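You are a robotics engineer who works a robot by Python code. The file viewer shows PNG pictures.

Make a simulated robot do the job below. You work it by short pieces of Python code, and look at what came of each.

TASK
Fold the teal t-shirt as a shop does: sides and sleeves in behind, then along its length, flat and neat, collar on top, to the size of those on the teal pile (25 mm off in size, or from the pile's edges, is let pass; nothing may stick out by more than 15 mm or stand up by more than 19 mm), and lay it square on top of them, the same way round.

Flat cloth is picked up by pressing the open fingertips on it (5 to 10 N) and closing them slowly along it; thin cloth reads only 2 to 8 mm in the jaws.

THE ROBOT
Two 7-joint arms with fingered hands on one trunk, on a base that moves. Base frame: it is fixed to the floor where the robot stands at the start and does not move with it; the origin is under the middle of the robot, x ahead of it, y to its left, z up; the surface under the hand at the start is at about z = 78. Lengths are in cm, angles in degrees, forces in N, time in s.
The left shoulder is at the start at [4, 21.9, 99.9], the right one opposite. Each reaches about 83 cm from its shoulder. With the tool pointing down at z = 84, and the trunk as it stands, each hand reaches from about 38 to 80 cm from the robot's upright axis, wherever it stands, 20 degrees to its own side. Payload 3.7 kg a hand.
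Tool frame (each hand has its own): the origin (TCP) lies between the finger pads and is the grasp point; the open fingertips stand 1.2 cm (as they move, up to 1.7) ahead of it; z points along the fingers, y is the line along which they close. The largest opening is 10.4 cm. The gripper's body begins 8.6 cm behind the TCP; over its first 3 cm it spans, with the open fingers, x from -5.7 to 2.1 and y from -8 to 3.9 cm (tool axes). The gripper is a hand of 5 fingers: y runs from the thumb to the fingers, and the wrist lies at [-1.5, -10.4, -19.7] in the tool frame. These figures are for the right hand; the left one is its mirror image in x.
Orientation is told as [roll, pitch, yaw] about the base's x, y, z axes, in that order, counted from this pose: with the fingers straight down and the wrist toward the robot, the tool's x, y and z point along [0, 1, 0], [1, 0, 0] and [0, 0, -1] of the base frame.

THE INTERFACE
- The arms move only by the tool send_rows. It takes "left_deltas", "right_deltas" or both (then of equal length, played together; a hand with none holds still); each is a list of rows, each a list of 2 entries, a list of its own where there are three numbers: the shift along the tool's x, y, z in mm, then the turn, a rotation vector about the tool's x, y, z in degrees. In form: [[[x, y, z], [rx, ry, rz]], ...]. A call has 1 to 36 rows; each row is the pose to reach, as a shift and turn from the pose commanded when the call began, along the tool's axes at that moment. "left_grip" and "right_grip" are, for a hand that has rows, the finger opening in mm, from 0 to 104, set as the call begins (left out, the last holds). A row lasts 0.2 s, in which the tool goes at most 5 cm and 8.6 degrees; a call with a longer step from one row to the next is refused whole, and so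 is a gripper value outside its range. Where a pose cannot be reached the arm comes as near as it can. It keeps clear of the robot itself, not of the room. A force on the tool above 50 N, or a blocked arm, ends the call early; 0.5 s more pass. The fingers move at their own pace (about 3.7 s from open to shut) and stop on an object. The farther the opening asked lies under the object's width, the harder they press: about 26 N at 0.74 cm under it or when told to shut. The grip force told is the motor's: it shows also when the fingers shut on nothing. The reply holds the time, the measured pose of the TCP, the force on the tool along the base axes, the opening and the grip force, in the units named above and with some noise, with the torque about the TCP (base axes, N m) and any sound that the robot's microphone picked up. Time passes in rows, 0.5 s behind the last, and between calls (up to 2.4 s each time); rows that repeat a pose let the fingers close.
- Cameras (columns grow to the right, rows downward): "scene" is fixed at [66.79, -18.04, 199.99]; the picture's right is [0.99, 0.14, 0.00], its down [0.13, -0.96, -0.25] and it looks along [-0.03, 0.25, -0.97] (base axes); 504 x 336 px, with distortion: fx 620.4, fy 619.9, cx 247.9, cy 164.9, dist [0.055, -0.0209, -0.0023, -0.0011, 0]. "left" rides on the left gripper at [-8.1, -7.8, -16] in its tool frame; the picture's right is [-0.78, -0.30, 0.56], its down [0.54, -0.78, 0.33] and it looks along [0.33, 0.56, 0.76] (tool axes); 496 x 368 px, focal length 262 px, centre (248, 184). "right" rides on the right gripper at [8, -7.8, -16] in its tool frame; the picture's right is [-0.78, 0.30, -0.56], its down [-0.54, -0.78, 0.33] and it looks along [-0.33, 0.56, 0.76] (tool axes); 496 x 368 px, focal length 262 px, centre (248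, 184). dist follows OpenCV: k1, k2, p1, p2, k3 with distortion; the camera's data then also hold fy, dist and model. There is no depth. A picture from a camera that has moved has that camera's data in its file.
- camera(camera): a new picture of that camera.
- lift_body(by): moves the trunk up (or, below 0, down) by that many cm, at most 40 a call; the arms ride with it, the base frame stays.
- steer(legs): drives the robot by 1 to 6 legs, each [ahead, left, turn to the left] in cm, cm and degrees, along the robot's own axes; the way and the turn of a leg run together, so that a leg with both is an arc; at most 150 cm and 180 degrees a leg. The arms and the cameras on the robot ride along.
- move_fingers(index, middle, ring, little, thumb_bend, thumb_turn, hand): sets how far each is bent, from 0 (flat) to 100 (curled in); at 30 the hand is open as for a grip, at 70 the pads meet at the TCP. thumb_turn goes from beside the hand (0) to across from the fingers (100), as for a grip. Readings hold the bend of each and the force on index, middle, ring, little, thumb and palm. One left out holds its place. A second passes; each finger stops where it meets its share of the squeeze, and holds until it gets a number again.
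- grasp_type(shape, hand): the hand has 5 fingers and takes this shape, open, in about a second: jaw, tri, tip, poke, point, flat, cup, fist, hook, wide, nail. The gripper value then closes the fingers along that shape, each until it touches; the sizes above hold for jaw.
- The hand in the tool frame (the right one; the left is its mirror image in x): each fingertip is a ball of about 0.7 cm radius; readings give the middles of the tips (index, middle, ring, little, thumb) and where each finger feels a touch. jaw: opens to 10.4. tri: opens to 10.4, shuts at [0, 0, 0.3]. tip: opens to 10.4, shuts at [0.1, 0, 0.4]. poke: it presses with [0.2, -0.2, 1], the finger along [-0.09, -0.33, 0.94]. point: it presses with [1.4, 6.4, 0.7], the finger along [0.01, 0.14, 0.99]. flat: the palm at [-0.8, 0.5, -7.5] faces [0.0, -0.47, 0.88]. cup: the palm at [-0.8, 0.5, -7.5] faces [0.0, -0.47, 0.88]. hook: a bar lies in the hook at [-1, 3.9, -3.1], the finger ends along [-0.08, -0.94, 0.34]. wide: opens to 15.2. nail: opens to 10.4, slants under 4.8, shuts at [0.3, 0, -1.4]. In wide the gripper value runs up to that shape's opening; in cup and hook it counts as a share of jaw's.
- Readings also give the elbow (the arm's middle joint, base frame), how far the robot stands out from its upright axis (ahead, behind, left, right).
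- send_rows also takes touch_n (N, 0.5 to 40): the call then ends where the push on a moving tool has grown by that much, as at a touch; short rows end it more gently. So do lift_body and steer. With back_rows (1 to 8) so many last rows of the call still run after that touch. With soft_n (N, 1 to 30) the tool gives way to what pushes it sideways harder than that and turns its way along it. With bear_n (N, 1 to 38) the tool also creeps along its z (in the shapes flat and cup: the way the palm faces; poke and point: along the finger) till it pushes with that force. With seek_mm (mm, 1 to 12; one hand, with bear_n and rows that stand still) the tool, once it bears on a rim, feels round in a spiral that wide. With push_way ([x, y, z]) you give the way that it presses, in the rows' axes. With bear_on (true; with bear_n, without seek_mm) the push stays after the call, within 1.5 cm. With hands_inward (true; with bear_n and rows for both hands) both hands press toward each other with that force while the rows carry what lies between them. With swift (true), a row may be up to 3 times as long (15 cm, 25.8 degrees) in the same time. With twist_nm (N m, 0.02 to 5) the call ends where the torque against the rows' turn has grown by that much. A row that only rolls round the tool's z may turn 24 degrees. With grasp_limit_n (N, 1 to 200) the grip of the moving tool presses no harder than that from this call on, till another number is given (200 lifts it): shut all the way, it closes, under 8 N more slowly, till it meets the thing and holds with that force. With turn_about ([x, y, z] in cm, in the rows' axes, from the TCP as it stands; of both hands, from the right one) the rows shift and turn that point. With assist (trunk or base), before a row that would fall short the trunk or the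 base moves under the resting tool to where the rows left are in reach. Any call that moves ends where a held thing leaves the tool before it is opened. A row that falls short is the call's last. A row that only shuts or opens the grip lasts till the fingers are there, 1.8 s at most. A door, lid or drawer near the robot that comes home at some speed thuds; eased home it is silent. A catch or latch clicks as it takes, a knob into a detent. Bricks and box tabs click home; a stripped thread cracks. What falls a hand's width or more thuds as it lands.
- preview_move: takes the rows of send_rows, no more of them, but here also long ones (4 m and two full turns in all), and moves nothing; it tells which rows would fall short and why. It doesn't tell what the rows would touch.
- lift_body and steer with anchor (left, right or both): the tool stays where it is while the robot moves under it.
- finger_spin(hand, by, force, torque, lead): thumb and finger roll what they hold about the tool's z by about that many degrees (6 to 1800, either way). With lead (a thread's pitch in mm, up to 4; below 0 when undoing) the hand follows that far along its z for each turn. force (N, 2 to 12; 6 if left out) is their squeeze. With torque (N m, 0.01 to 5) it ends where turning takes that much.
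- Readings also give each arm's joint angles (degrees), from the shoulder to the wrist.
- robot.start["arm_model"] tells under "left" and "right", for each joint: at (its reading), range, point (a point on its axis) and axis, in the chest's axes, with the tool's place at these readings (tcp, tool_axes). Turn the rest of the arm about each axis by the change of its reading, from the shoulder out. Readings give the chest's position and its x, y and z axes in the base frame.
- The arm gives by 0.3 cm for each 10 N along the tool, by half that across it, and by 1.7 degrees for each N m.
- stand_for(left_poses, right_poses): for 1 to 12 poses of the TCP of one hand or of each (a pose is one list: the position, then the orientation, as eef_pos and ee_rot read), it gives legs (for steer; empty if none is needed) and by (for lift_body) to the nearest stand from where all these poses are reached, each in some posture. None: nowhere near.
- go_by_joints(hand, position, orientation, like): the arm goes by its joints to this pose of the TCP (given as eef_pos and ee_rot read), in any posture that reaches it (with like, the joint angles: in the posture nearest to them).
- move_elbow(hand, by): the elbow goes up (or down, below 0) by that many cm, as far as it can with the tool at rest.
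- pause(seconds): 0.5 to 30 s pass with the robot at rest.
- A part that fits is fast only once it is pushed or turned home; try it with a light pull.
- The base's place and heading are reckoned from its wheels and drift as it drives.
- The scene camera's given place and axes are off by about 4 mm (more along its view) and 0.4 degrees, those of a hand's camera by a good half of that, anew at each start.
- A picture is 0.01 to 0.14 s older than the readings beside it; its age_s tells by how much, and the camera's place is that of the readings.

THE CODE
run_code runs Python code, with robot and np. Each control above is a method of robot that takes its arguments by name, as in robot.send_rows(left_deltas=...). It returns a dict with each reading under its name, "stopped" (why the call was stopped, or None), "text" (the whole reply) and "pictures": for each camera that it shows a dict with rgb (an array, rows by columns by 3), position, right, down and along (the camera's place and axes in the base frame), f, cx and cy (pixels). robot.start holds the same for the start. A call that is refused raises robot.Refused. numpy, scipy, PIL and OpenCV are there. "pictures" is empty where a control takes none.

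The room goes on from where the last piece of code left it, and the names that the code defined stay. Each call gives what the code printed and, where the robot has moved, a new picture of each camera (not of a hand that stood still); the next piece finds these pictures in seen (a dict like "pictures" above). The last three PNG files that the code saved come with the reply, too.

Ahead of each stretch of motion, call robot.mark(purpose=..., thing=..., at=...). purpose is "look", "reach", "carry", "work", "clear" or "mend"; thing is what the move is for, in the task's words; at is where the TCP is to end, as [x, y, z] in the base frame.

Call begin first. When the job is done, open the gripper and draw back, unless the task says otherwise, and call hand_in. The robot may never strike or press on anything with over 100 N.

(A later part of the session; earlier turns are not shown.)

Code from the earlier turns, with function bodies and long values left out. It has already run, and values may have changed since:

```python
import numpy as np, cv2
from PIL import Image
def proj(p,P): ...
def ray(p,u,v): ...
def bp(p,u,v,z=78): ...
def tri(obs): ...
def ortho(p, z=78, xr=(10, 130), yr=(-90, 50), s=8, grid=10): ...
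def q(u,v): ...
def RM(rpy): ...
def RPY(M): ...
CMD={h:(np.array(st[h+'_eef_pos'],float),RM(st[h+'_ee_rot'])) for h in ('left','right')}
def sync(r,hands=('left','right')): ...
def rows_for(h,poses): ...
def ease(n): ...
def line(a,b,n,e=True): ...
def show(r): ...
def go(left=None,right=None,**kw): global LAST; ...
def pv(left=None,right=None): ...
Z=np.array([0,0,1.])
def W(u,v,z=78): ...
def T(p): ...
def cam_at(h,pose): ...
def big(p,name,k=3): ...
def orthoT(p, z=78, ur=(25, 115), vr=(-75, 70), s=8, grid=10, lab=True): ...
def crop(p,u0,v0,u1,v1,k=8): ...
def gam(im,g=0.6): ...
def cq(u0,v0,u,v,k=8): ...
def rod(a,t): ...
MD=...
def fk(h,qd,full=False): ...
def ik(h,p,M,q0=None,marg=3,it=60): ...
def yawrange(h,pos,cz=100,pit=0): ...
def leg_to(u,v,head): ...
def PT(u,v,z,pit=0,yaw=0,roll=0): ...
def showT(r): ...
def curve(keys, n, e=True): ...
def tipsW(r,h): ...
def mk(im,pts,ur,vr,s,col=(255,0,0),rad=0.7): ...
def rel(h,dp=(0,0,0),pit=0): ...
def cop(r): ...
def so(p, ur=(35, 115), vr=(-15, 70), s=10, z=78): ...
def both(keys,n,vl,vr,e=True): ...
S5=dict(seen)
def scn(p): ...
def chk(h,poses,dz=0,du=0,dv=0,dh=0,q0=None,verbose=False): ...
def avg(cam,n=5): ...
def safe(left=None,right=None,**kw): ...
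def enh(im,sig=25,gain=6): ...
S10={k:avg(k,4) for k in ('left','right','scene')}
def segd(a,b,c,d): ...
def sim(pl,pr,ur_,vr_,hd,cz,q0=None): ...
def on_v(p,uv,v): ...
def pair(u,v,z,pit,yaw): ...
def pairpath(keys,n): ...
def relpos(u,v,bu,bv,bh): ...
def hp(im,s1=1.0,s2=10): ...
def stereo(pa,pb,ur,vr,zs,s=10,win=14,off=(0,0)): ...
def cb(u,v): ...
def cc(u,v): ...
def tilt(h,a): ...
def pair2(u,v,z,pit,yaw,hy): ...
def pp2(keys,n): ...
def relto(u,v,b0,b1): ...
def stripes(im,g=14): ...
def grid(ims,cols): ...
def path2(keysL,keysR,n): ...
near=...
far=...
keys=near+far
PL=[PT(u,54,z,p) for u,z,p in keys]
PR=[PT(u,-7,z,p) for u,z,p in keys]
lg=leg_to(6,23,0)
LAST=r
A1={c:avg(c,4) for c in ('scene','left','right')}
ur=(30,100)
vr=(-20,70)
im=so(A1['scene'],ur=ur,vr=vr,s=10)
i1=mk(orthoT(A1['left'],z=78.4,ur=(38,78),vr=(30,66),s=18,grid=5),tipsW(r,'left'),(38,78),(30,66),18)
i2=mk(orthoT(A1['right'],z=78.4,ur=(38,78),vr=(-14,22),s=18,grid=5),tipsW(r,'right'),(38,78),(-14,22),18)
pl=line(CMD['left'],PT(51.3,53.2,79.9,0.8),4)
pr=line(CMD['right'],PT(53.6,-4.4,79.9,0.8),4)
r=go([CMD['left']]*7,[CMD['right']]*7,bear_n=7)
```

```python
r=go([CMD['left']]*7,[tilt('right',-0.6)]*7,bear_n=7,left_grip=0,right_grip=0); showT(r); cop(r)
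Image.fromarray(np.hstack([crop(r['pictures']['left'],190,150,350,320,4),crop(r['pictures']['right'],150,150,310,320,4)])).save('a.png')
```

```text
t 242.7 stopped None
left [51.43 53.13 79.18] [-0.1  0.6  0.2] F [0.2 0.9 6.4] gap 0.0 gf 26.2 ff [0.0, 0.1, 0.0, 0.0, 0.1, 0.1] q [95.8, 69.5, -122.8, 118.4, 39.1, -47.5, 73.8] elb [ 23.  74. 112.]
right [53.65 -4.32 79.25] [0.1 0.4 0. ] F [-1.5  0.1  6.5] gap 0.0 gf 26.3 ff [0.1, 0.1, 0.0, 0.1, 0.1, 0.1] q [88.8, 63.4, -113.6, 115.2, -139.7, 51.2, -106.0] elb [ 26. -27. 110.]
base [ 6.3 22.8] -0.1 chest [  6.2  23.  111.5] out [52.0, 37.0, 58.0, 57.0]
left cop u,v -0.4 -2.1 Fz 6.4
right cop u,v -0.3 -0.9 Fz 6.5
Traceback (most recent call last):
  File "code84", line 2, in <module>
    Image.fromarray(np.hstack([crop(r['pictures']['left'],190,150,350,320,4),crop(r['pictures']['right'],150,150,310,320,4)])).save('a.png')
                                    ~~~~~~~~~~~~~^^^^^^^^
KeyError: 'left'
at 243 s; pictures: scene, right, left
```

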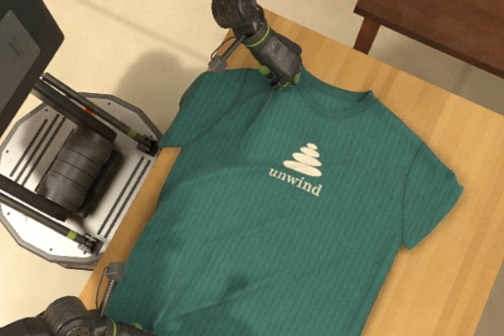

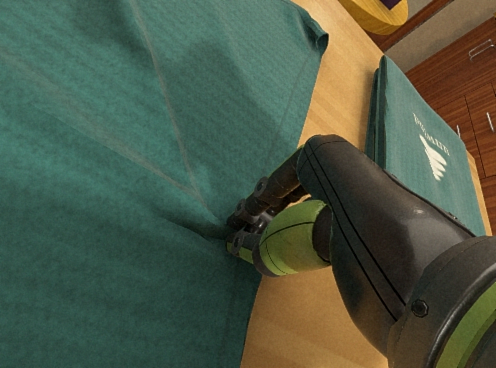

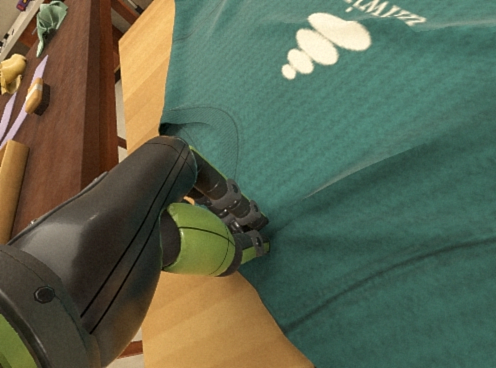

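```python
robot.mark(purpose='work',thing='teal t-shirt, fold near side and sleeve in behind',at=W(44,54,81.5).round(1).tolist())
kl=[(55.5,53.7,87,-1),(61,54.0,95,-4),(68,54.1,102.5,-8),(73,54.1,106,-10)]
kr=[(57.2,-5.3,87,-1),(62,-5.8,95,-4),(68.5,-5.9,102.5,-8),(73.2,-5.9,106,-10)]
pl=curve([CMD['left']]+[PT(*k) for k in kl],14); pr=curve([CMD['right']]+[PT(*k) for k in kr],14)
r=safe(pl,pr); showT(r)
A2={c:avg(c,3) for c in ('scene','left','right')}
Image.fromarray(so(A2['scene'],ur=(30,110),vr=(-15,70),s=10)).save('a.png')
Image.fromarray(np.hstack([crop(A2['left'],150,0,496,368,2),crop(A2['right'],0,0,346,368,2)])).save('b.png')
```

```text
t 246.6 stopped None
left [ 73.16  54.03 105.45] [  0.2 -10.   -0.3] F [ 0.8  0.6 -0.6] gap 0.0 gf 26.0 ff [0.0, 0.0, 0.0, 0.1, 0.0, 0.0] q [114.3, 46.1, -108.5, 73.6, 82.6, -52.4, 32.5] elb [ 32.  66. 121.]
right [ 73.2   -5.97 105.63] [ -0.3 -10.    0.2] F [-0.1  0.9 -0.5] gap 0.0 gf 26.3 ff [0.0, 0.1, 0.0, 0.0, 0.0, 0.0] q [109.6, 44.5, -100.1, 74.3, -103.0, 56.8, -145.0] elb [ 33. -20. 119.]
base [ 6.3 22.8] -0.1 chest [  6.6  23.  111.5] out [71.0, 37.0, 50.0, 50.0]
at 248 s; pictures: scene, right, left, a.png, b.png
```

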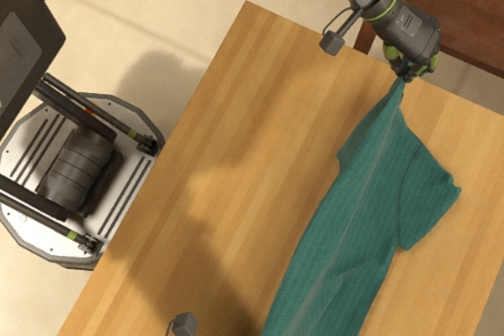

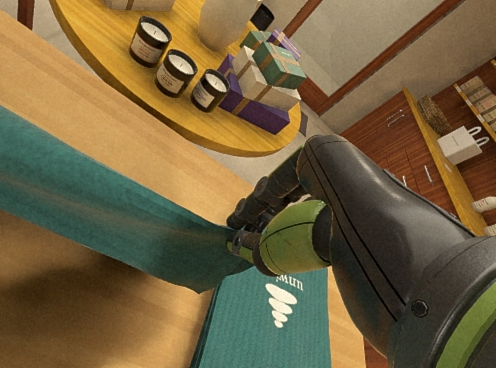

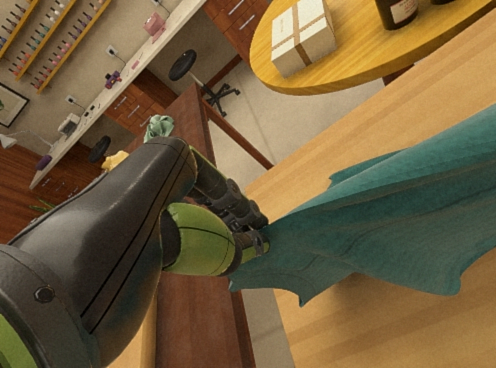

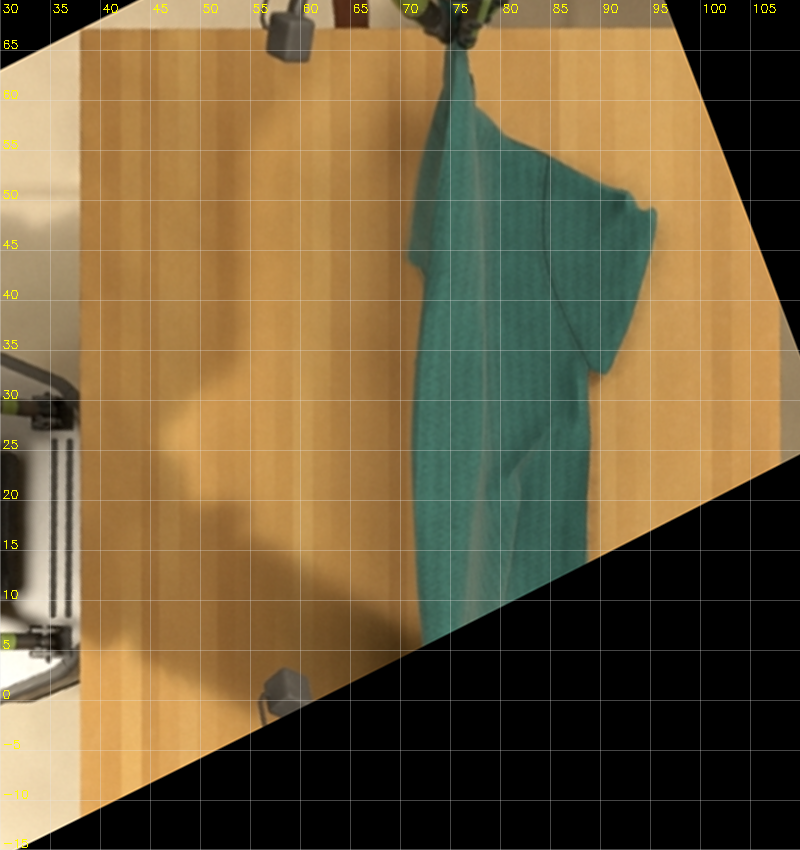

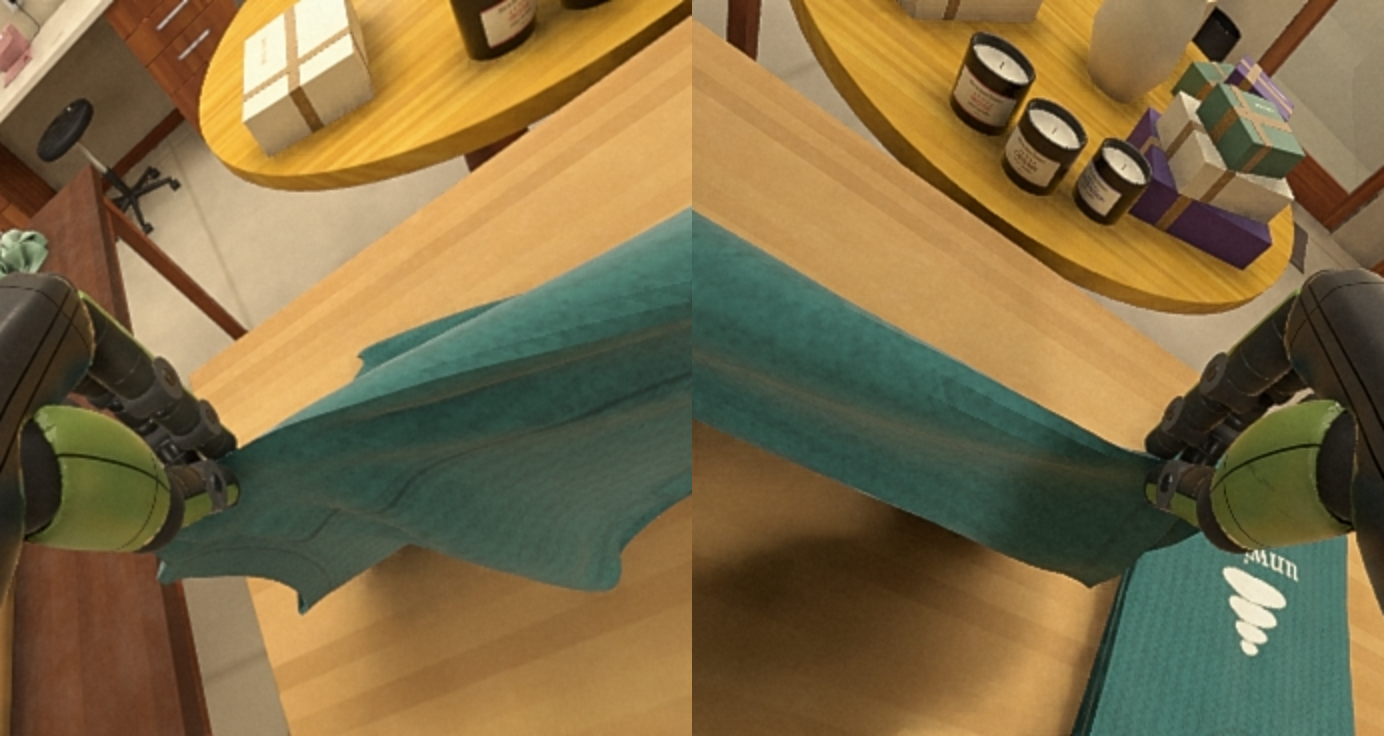

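```python
def ov(p,a,b,sags=(0,2,4,6)):
    im=np.ascontiguousarray(crop(p,0,0,496,368,2))
    t=np.linspace(0,1,40)[:,None]
    for sg in sags:
        P=a+(b-a)*t-4*sg*t*(1-t)*Z
        q=proj(p,P)*2+0.5; q=q[np.isfinite(q).all(1)]
        cv2.polylines(im,[q.astype(np.int32)],False,(255,60+30*sg,0),1)
    return im
a=np.array(LAST['left_eef_pos']);b=np.array(LAST['right_eef_pos'])
Image.fromarray(grid([ov(A2['left'],a,b),ov(A2['right'],a,b),ov(S5['left'],W(74.3,52.6,105.8),W(74.2,-8.2,105.7)),ov(S5['right'],W(74.3,52.6,105.8),W(74.2,-8.2,105.7))],2)).save('a.png')
```

```text
at 248 s; pictures: a.png
```

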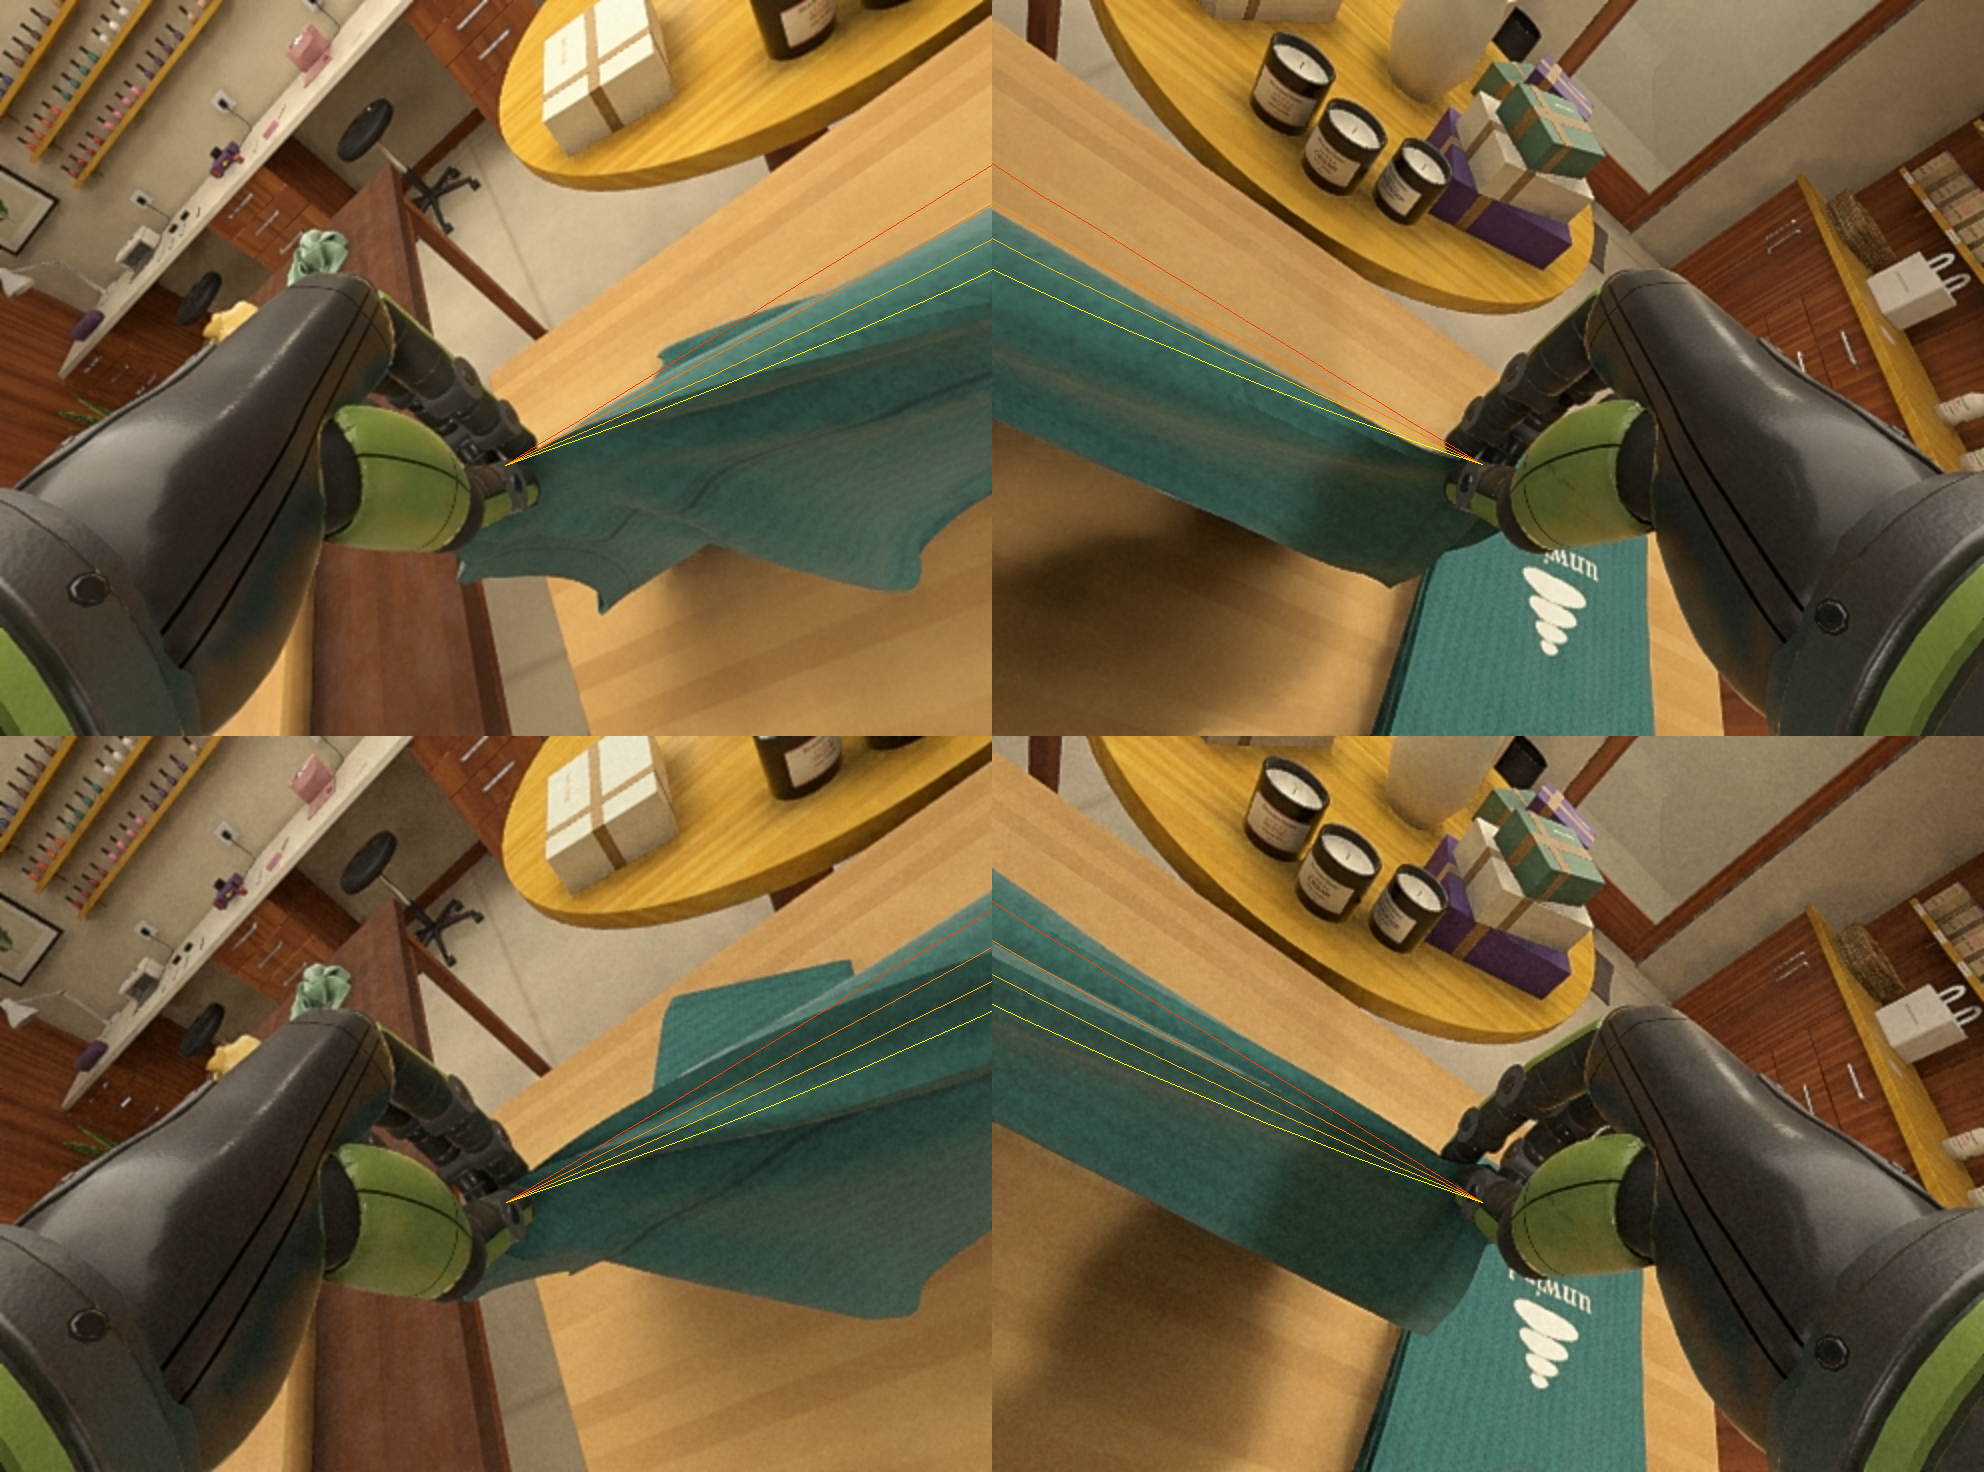

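```python
keys=[(72.8,104.2,-11),(72,102.4,-12),(67,99.3,-14),(56,89,-20),(48.2,82.4,-24),(44.2,81.6,-24)]
vl=[54.5,54.55,54.55,54.5,54.5,54.5]; vr_=[-6.4,-6.5,-6.5,-6.5,-6.5,-6.5]
pl=curve([CMD['left']]+[PT(k[0],v,k[1],k[2]) for k,v in zip(keys,vl)],22); pr=curve([CMD['right']]+[PT(k[0],v,k[1],k[2]) for k,v in zip(keys,vr_)],22)
r=safe(pl,pr); showT(r)
A3={c:avg(c,3) for c in ('scene','left','right')}
Image.fromarray(so(A3['scene'],ur=(30,110),vr=(-15,70),s=10)).save('a.png')
Image.fromarray(np.hstack([crop(A3['left'],150,0,496,368,2),crop(A3['right'],0,0,346,368,2)])).save('b.png')
```

```text
t 254.8 stopped None
left [44.17 54.6  81.25] [  0.3 -23.6  -0.3] F [0.9 0.7 0.3] gap 0.0 gf 26.1 ff [0.1, 0.0, 0.0, 0.0, 0.0, 0.0] q [79.9, 89.6, -124.9, 137.9, -20.3, -50.3, 103.3] elb [ 12.  77. 110.]
right [44.17 -6.59 81.19] [ -0.5 -24.    0.2] F [ 0.2  1.1 -0.3] gap 0.0 gf 26.5 ff [0.0, 0.0, 0.0, 0.0, 0.0, 0.0] q [-26.5, 28.2, 11.3, 139.3, -164.2, 52.7, -162.5] elb [ -1. -14.  86.]
base [ 6.3 22.8] -0.1 chest [  6.2  23.  111.5] out [41.0, 37.0, 60.0, 44.0]
at 255 s; pictures: scene, right, left, a.png, b.png
```

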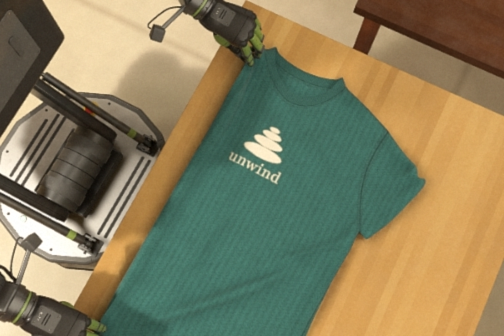

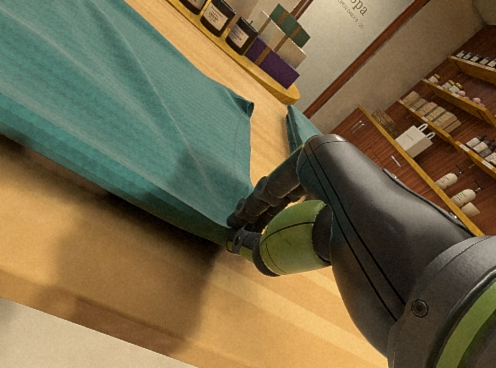

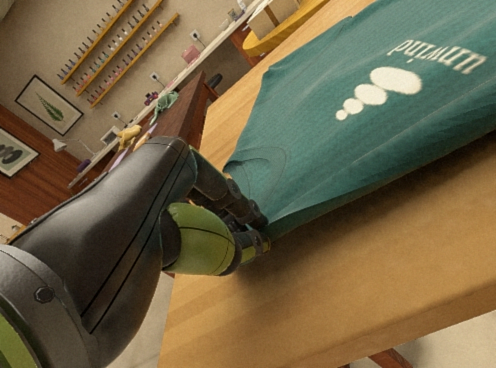

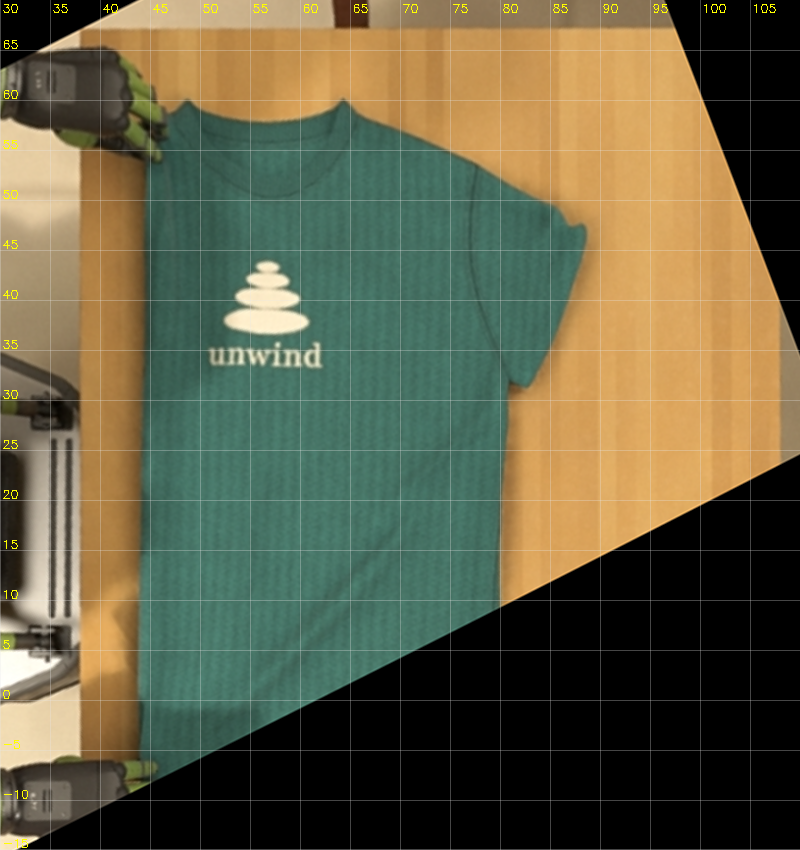

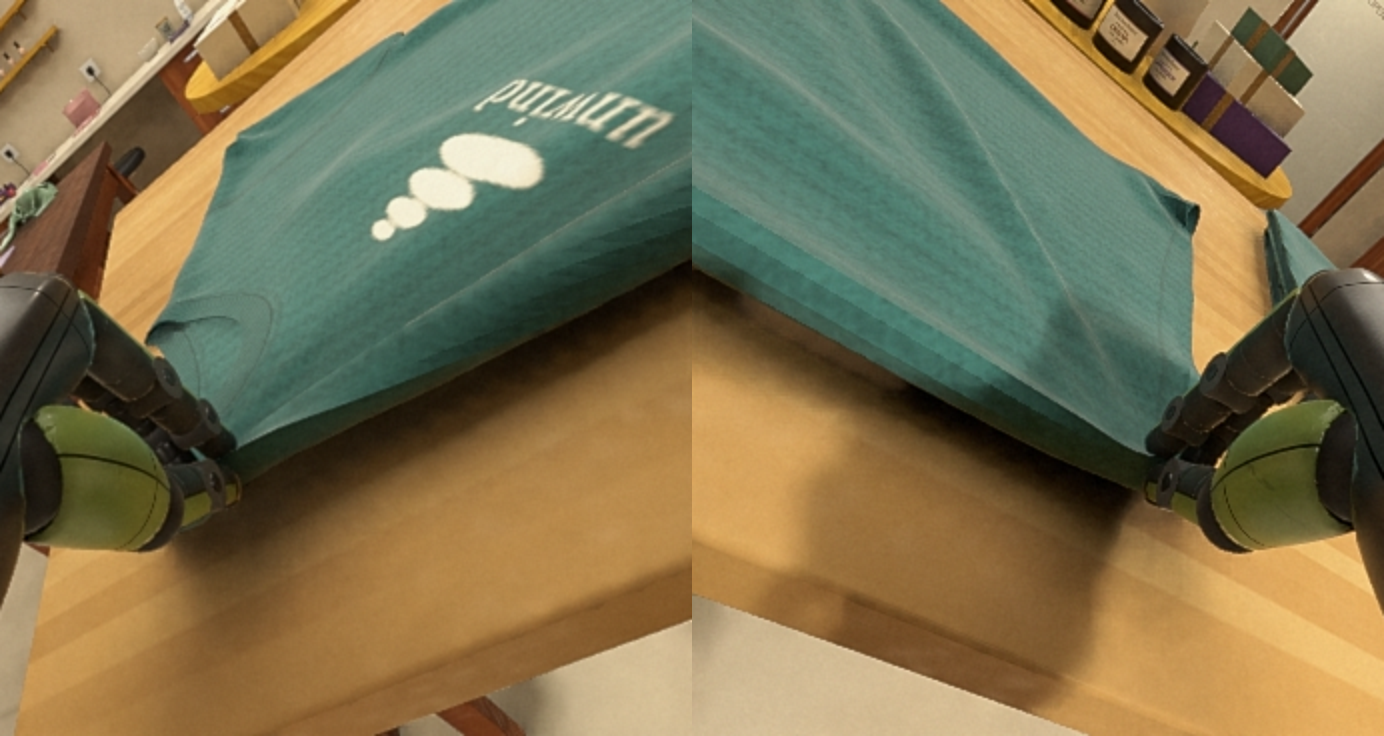

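```python
robot.mark(purpose='reach',thing='teal t-shirt, far side at shoulder and hem',at=W(69.8,54,84).round(1).tolist())
r=go([CMD['left']]*4,[CMD['right']]*4,left_grip=28,right_grip=28)
keys=[(44.6,85.5,-21),(48,90,-12),(58,90.5,-3),(67,87,0.5),(69.6,84.5,0.6)]
pl=curve([CMD['left']]+[PT(k[0],54.3,k[1],k[2]) for k in keys],16); pr=curve([CMD['right']]+[PT(k[0],-6.3,k[1],k[2]) for k in keys],16)
pv(pl,pr); showT(r)
```

```text
every row is in reach
left fingertips at the last pose, as now bent (base frame): [[85.2, 27.4, 83.6], [85.8, 29.0, 83.6], [86.4, 30.6, 84.0], [87.1, 31.9, 85.2], [81.3, 29.4, 83.8]]
right fingertips at the last pose, as now bent (base frame): [[65.9, -28.8, 83.8], [65.3, -30.4, 83.8], [64.8, -32.0, 84.2], [64.6, -33.4, 85.4], [61.6, -28.0, 83.9]]
t 256.4 stopped None
left [44.11 54.65 81.23] [  0.  -23.8  -0.1] F [0.8 1.3 0.6] gap 2.88 gf 0.0 ff [0.1, 0.0, 0.0, 0.0, 0.1, 0.0] q [79.7, 89.9, -124.9, 137.9, -21.1, -50.0, 104.0] elb [ 12.  77. 110.]
right [44.16 -6.59 81.21] [ -0.5 -24.    0.2] F [-0.   0.7  0. ] gap 2.74 gf 0.1 ff [0.1, 0.1, 0.0, 0.0, 0.0, 0.1] q [-26.5, 28.2, 11.3, 139.3, -164.2, 52.7, -162.5] elb [ -1. -14.  86.]
base [ 6.3 22.8] -0.1 chest [  6.2  23.  111.5] out [42.0, 37.0, 60.0, 44.0]
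at 256 s; pictures: scene, right, left
```

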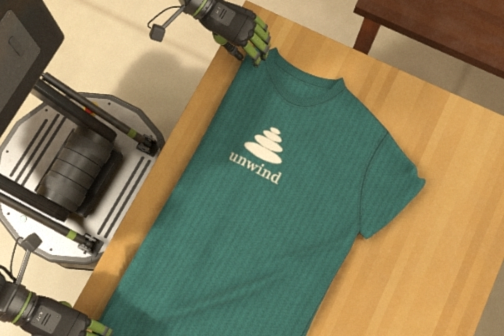

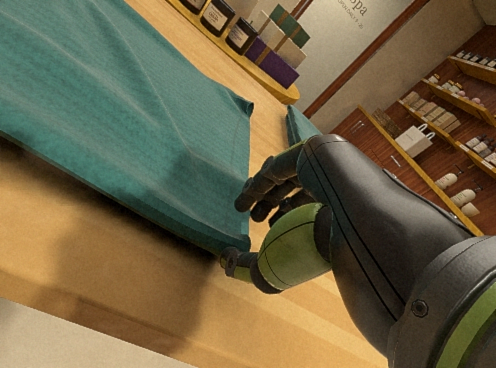

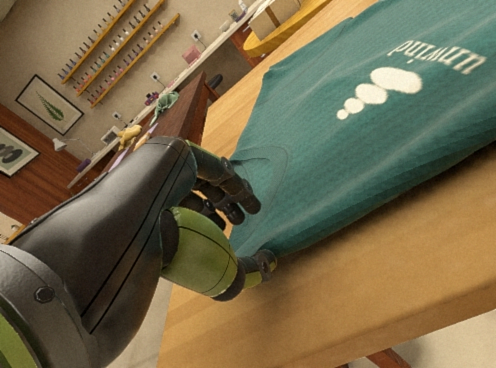

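```python
r=safe(pl,pr); showT(r)
A4={c:avg(c,5) for c in ('scene','left','right')}
ur=(35,95);vr=(-15,68)
im=so(A4['scene'],ur=ur,vr=vr,s=12)
Image.fromarray(im).save('a.png')
i1=mk(orthoT(A4['left'],z=78.6,ur=(52,92),vr=(30,66),s=18,grid=5),tipsW(r,'left'),(52,92),(30,66),18)
i2=mk(orthoT(A4['right'],z=78.6,ur=(52,92),vr=(-14,22),s=18,grid=5),tipsW(r,'right'),(52,92),(-14,22),18)
Image.fromarray(np.hstack([i1,i2])).save('b.png')
```

```text
t 260.7 stopped None
left [69.58 54.27 84.06] [ 0.   0.8 -0.2] F [ 0.5  0.9 -0.1] gap 2.88 gf 0.1 ff [0.1, 0.0, 0.1, 0.0, 0.0, 0.0] q [89.3, 48.3, -103.0, 76.0, 70.6, -45.8, 38.6] elb [ 33.  67. 111.]
right [69.61 -6.43 84.17] [-0.2  0.4  0.1] F [-0.1  0.6  0. ] gap 2.72 gf 0.1 ff [0.0, 0.0, 0.0, 0.0, 0.0, 0.0] q [55.4, 38.6, -43.8, 77.2, -136.5, 70.2, -155.9] elb [ 32. -18.  98.]
base [ 6.3 22.8] -0.1 chest [  6.5  23.  111.4] out [70.0, 37.0, 51.0, 48.0]
at 261 s; pictures: scene, right, left, a.png, b.png
```

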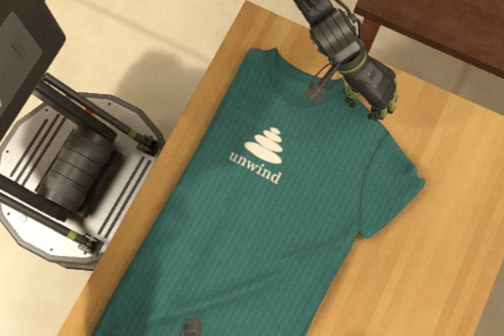

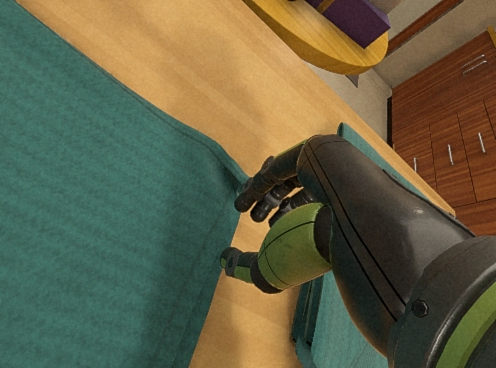

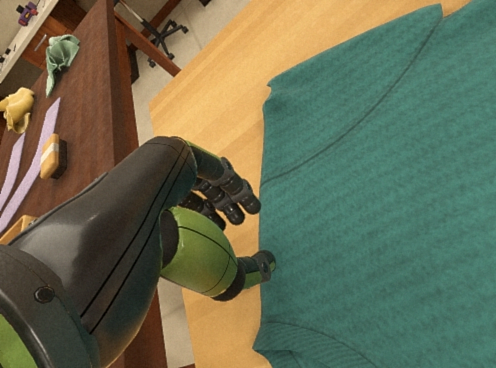

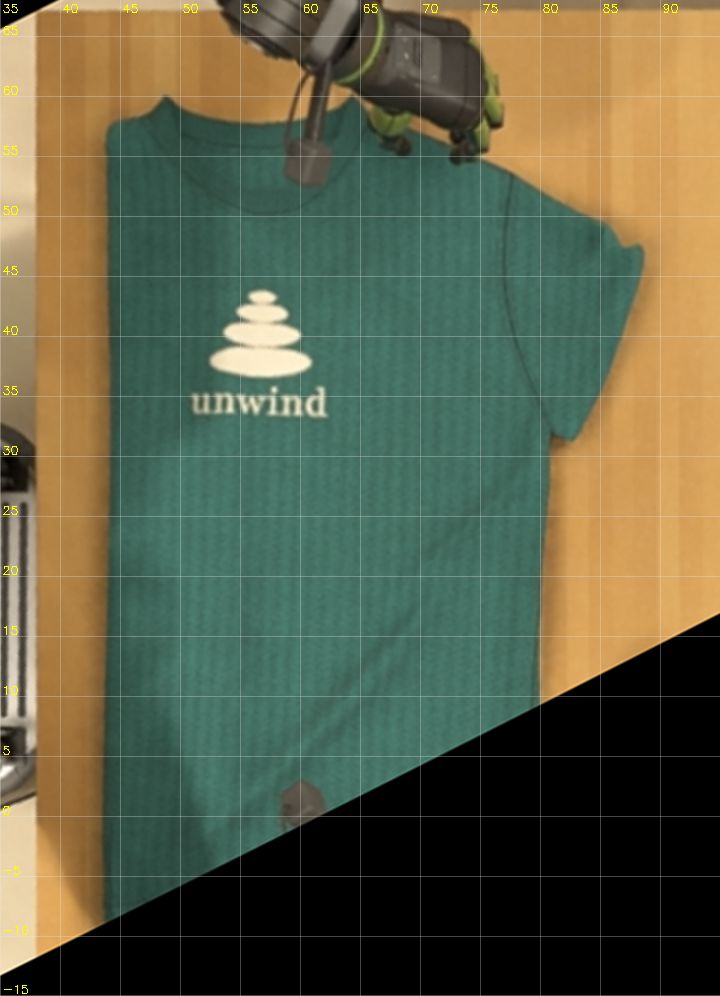

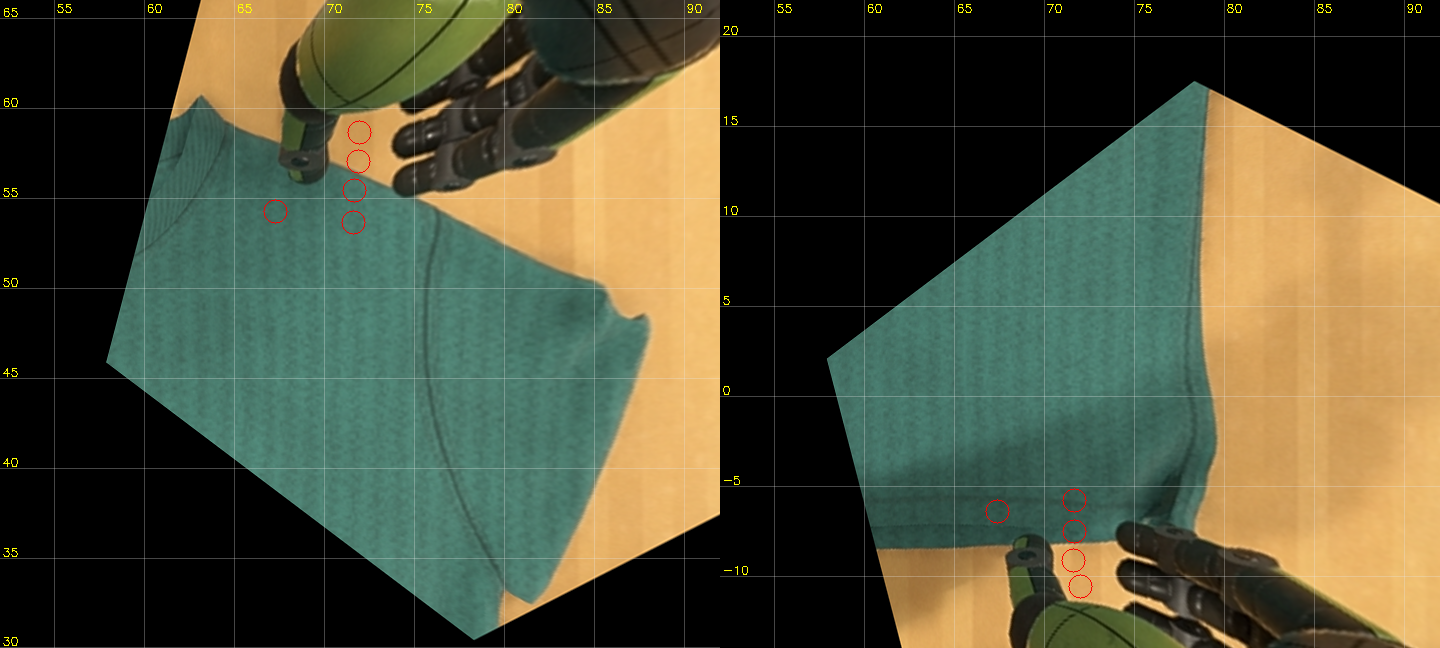

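```python
up=[(65,90,0),(60.7,96.7,0),(53.5,103.6,0),(44.6,107.4,0)]
dn=[(44.7,103.5,3),(49.3,100.5,10),(57.2,91,21),(62.2,87.8,24),(68.3,81.6,25)]
pl=[PT(69.2,53.8,79.2,0.6)]+[PT(k[0],54.5,k[1],k[2]) for k in up+dn]; pr=[PT(68.4,-4.8,79.2,0.2)]+[PT(k[0],-6.2,k[1],k[2]) for k in up+dn]
x=pv(pl,pr)
if 'fall short' not in x['text']:
    pl=line(CMD['left'],PT(69.2,53.8,79.9,0.6),4); pr=line(CMD['right'],PT(68.4,-4.8,79.9,0.3),4)
    r=safe(pl,pr); t0={h:T(r[h+'_ft_torque']) for h in ('left','right')}
    r=go([CMD['left']]*7,[CMD['right']]*7,bear_n=7); showT(r); cop(r); print(t0)
```

```text
every row is in reach
left fingertips at the last pose, as now bent (base frame): [[83.7, 28.2, 79.9], [84.2, 29.8, 79.9], [85.0, 31.3, 80.2], [86.2, 32.5, 81.2], [80.2, 30.0, 81.8]]
right fingertips at the last pose, as now bent (base frame): [[64.4, -28.2, 80.1], [63.8, -29.8, 80.1], [63.4, -31.5, 80.5], [63.7, -33.0, 81.4], [60.5, -27.5, 82.0]]
t 263.8 stopped None
left [69.22 53.76 79.07] [-0.1  0.3 -0.2] F [-1.   1.4  7.6] gap 2.84 gf 0.0 ff [0.1, 0.0, 0.0, 0.1, 0.0, 0.0] q [83.2, 46.7, -103.1, 73.9, 65.3, -40.7, 42.5] elb [ 33.  66. 108.]
right [68.48 -4.91 79.04] [-0.2  0.   0.2] F [0.8 0.2 6. ] gap 2.46 gf 2.0 ff [0.1, 0.0, 0.0, 0.0, 0.1, 0.0] q [50.2, 37.9, -46.1, 77.9, -140.1, 64.5, -152.2] elb [ 31. -17.  96.]
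base [ 6.3 22.8] -0.1 chest [  6.3  23.  111.4] out [69.0, 37.0, 50.0, 48.0]
left cop u,v -0.4 -1.8 Fz 7.6
right cop u,v 0.1 -1.2 Fz 6.0
{'left': array([-0.10882202,  0.13174888, -0.07      ]), 'right': array([-0.09517558,  0.03068566, -0.03      ])}
at 264 s; pictures: scene, right, left
```

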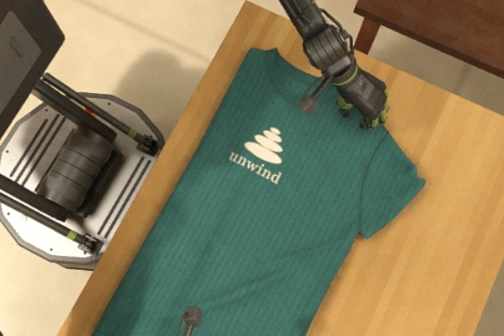

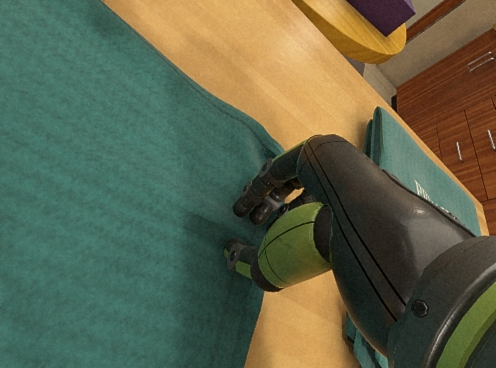

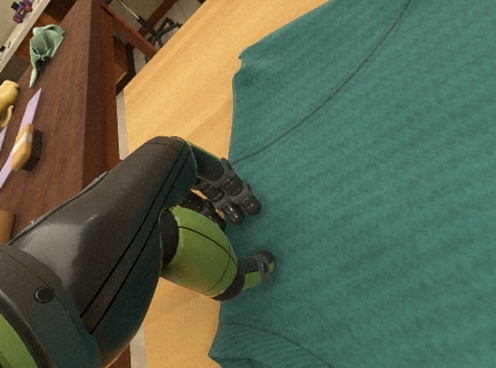

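```python
r=go([CMD['left']]*7,[CMD['right']]*7,bear_n=7,left_grip=0,right_grip=0); showT(r); cop(r)
robot.mark(purpose='work',thing='teal t-shirt, fold far side and sleeve in behind',at=W(68.3,54.5,81.6).round(1).tolist())
up=[(68,83,0),(65.3,90,0),(60.9,96.7,0),(53.7,103.5,0),(44.8,107.2,0)]
vl=[54.0,54.4,54.5,54.5,54.5]; vr_=[-5.3,-6.0,-6.2,-6.2,-6.2]; du=[-0.7,-0.5,-0.4,-0.3,-0.2]
pl=curve([CMD['left']]+[PT(k[0],v,k[1],k[2]) for k,v in zip(up,vl)],18); pr=curve([CMD['right']]+[PT(k[0]+d,v,k[1],k[2]) for k,v,d in zip(up,vr_,du)],18)
r=safe(pl,pr); showT(r)
A5={c:avg(c,3) for c in ('scene','left','right')}
Image.fromarray(np.hstack([so(A5['scene'],ur=(25,85),vr=(-15,70),s=10),so(S10['scene'],ur=(25,85),vr=(-15,70),s=10)])).save('a.png')
a=np.array(LAST['left_eef_pos']);b=np.array(LAST['right_eef_pos'])
Image.fromarray(grid([ov(A5['left'],a,b),ov(A5['right'],a,b),ov(S10['left'],W(42.9,53.3,107.7),W(42.9,-8.2,107.6)),ov(S10['right'],W(42.9,53.3,107.7),W(42.9,-8.2,107.6))],2)).save('b.png')
```

```text
t 267.1 stopped None
left [69.23 53.69 79.11] [-0.2  0.4 -0.2] F [ 0.  -0.1  6.7] gap 0.0 gf 26.1 ff [0.0, 0.0, 0.0, 0.1, 0.0, 0.0] q [83.2, 46.6, -103.0, 73.8, 65.7, -40.8, 42.1] elb [ 33.  66. 108.]
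right [68.46 -4.81 79.09] [-0.1 -0.1  0.3] F [-0.6  2.1  7. ] gap 0.2 gf 26.0 ff [0.0, 0.0, 0.0, 0.1, 0.1, 0.0] q [50.2, 37.9, -46.2, 78.0, -140.0, 64.5, -152.2] elb [ 31. -17.  96.]
base [ 6.3 22.8] -0.1 chest [  6.3  23.  111.4] out [68.0, 37.0, 50.0, 48.0]
left cop u,v -1.4 -1.9 Fz 6.7
right cop u,v 0.2 -1.0 Fz 7.0
t 271.4 stopped None
left [ 44.93  54.46 106.87] [ 0.2  0.5 -0.2] F [ 0.8 -0.6 -0.5] gap 0.0 gf 26.0 ff [0.0, 0.1, 0.0, 0.0, 0.0, 0.0] q [120.8, 80.9, -88.6, 127.5, 86.6, -87.3, 46.5] elb [ 16.  76. 115.]
right [ 44.62  -6.13 106.82] [ 0.1  0.1 -0.4] F [ 0.2  1.5 -0.3] gap 0.0 gf 25.5 ff [0.1, 0.0, 0.0, 0.0, 0.0, 0.1] q [74.5, 70.4, -35.8, 129.9, -99.9, 102.4, -129.1] elb [ 22. -28. 110.]
base [ 6.3 22.8] -0.1 chest [  6.3  23.  111.5] out [43.0, 37.0, 60.0, 59.0]
at 273 s; pictures: scene, right, left, a.png, b.png
```

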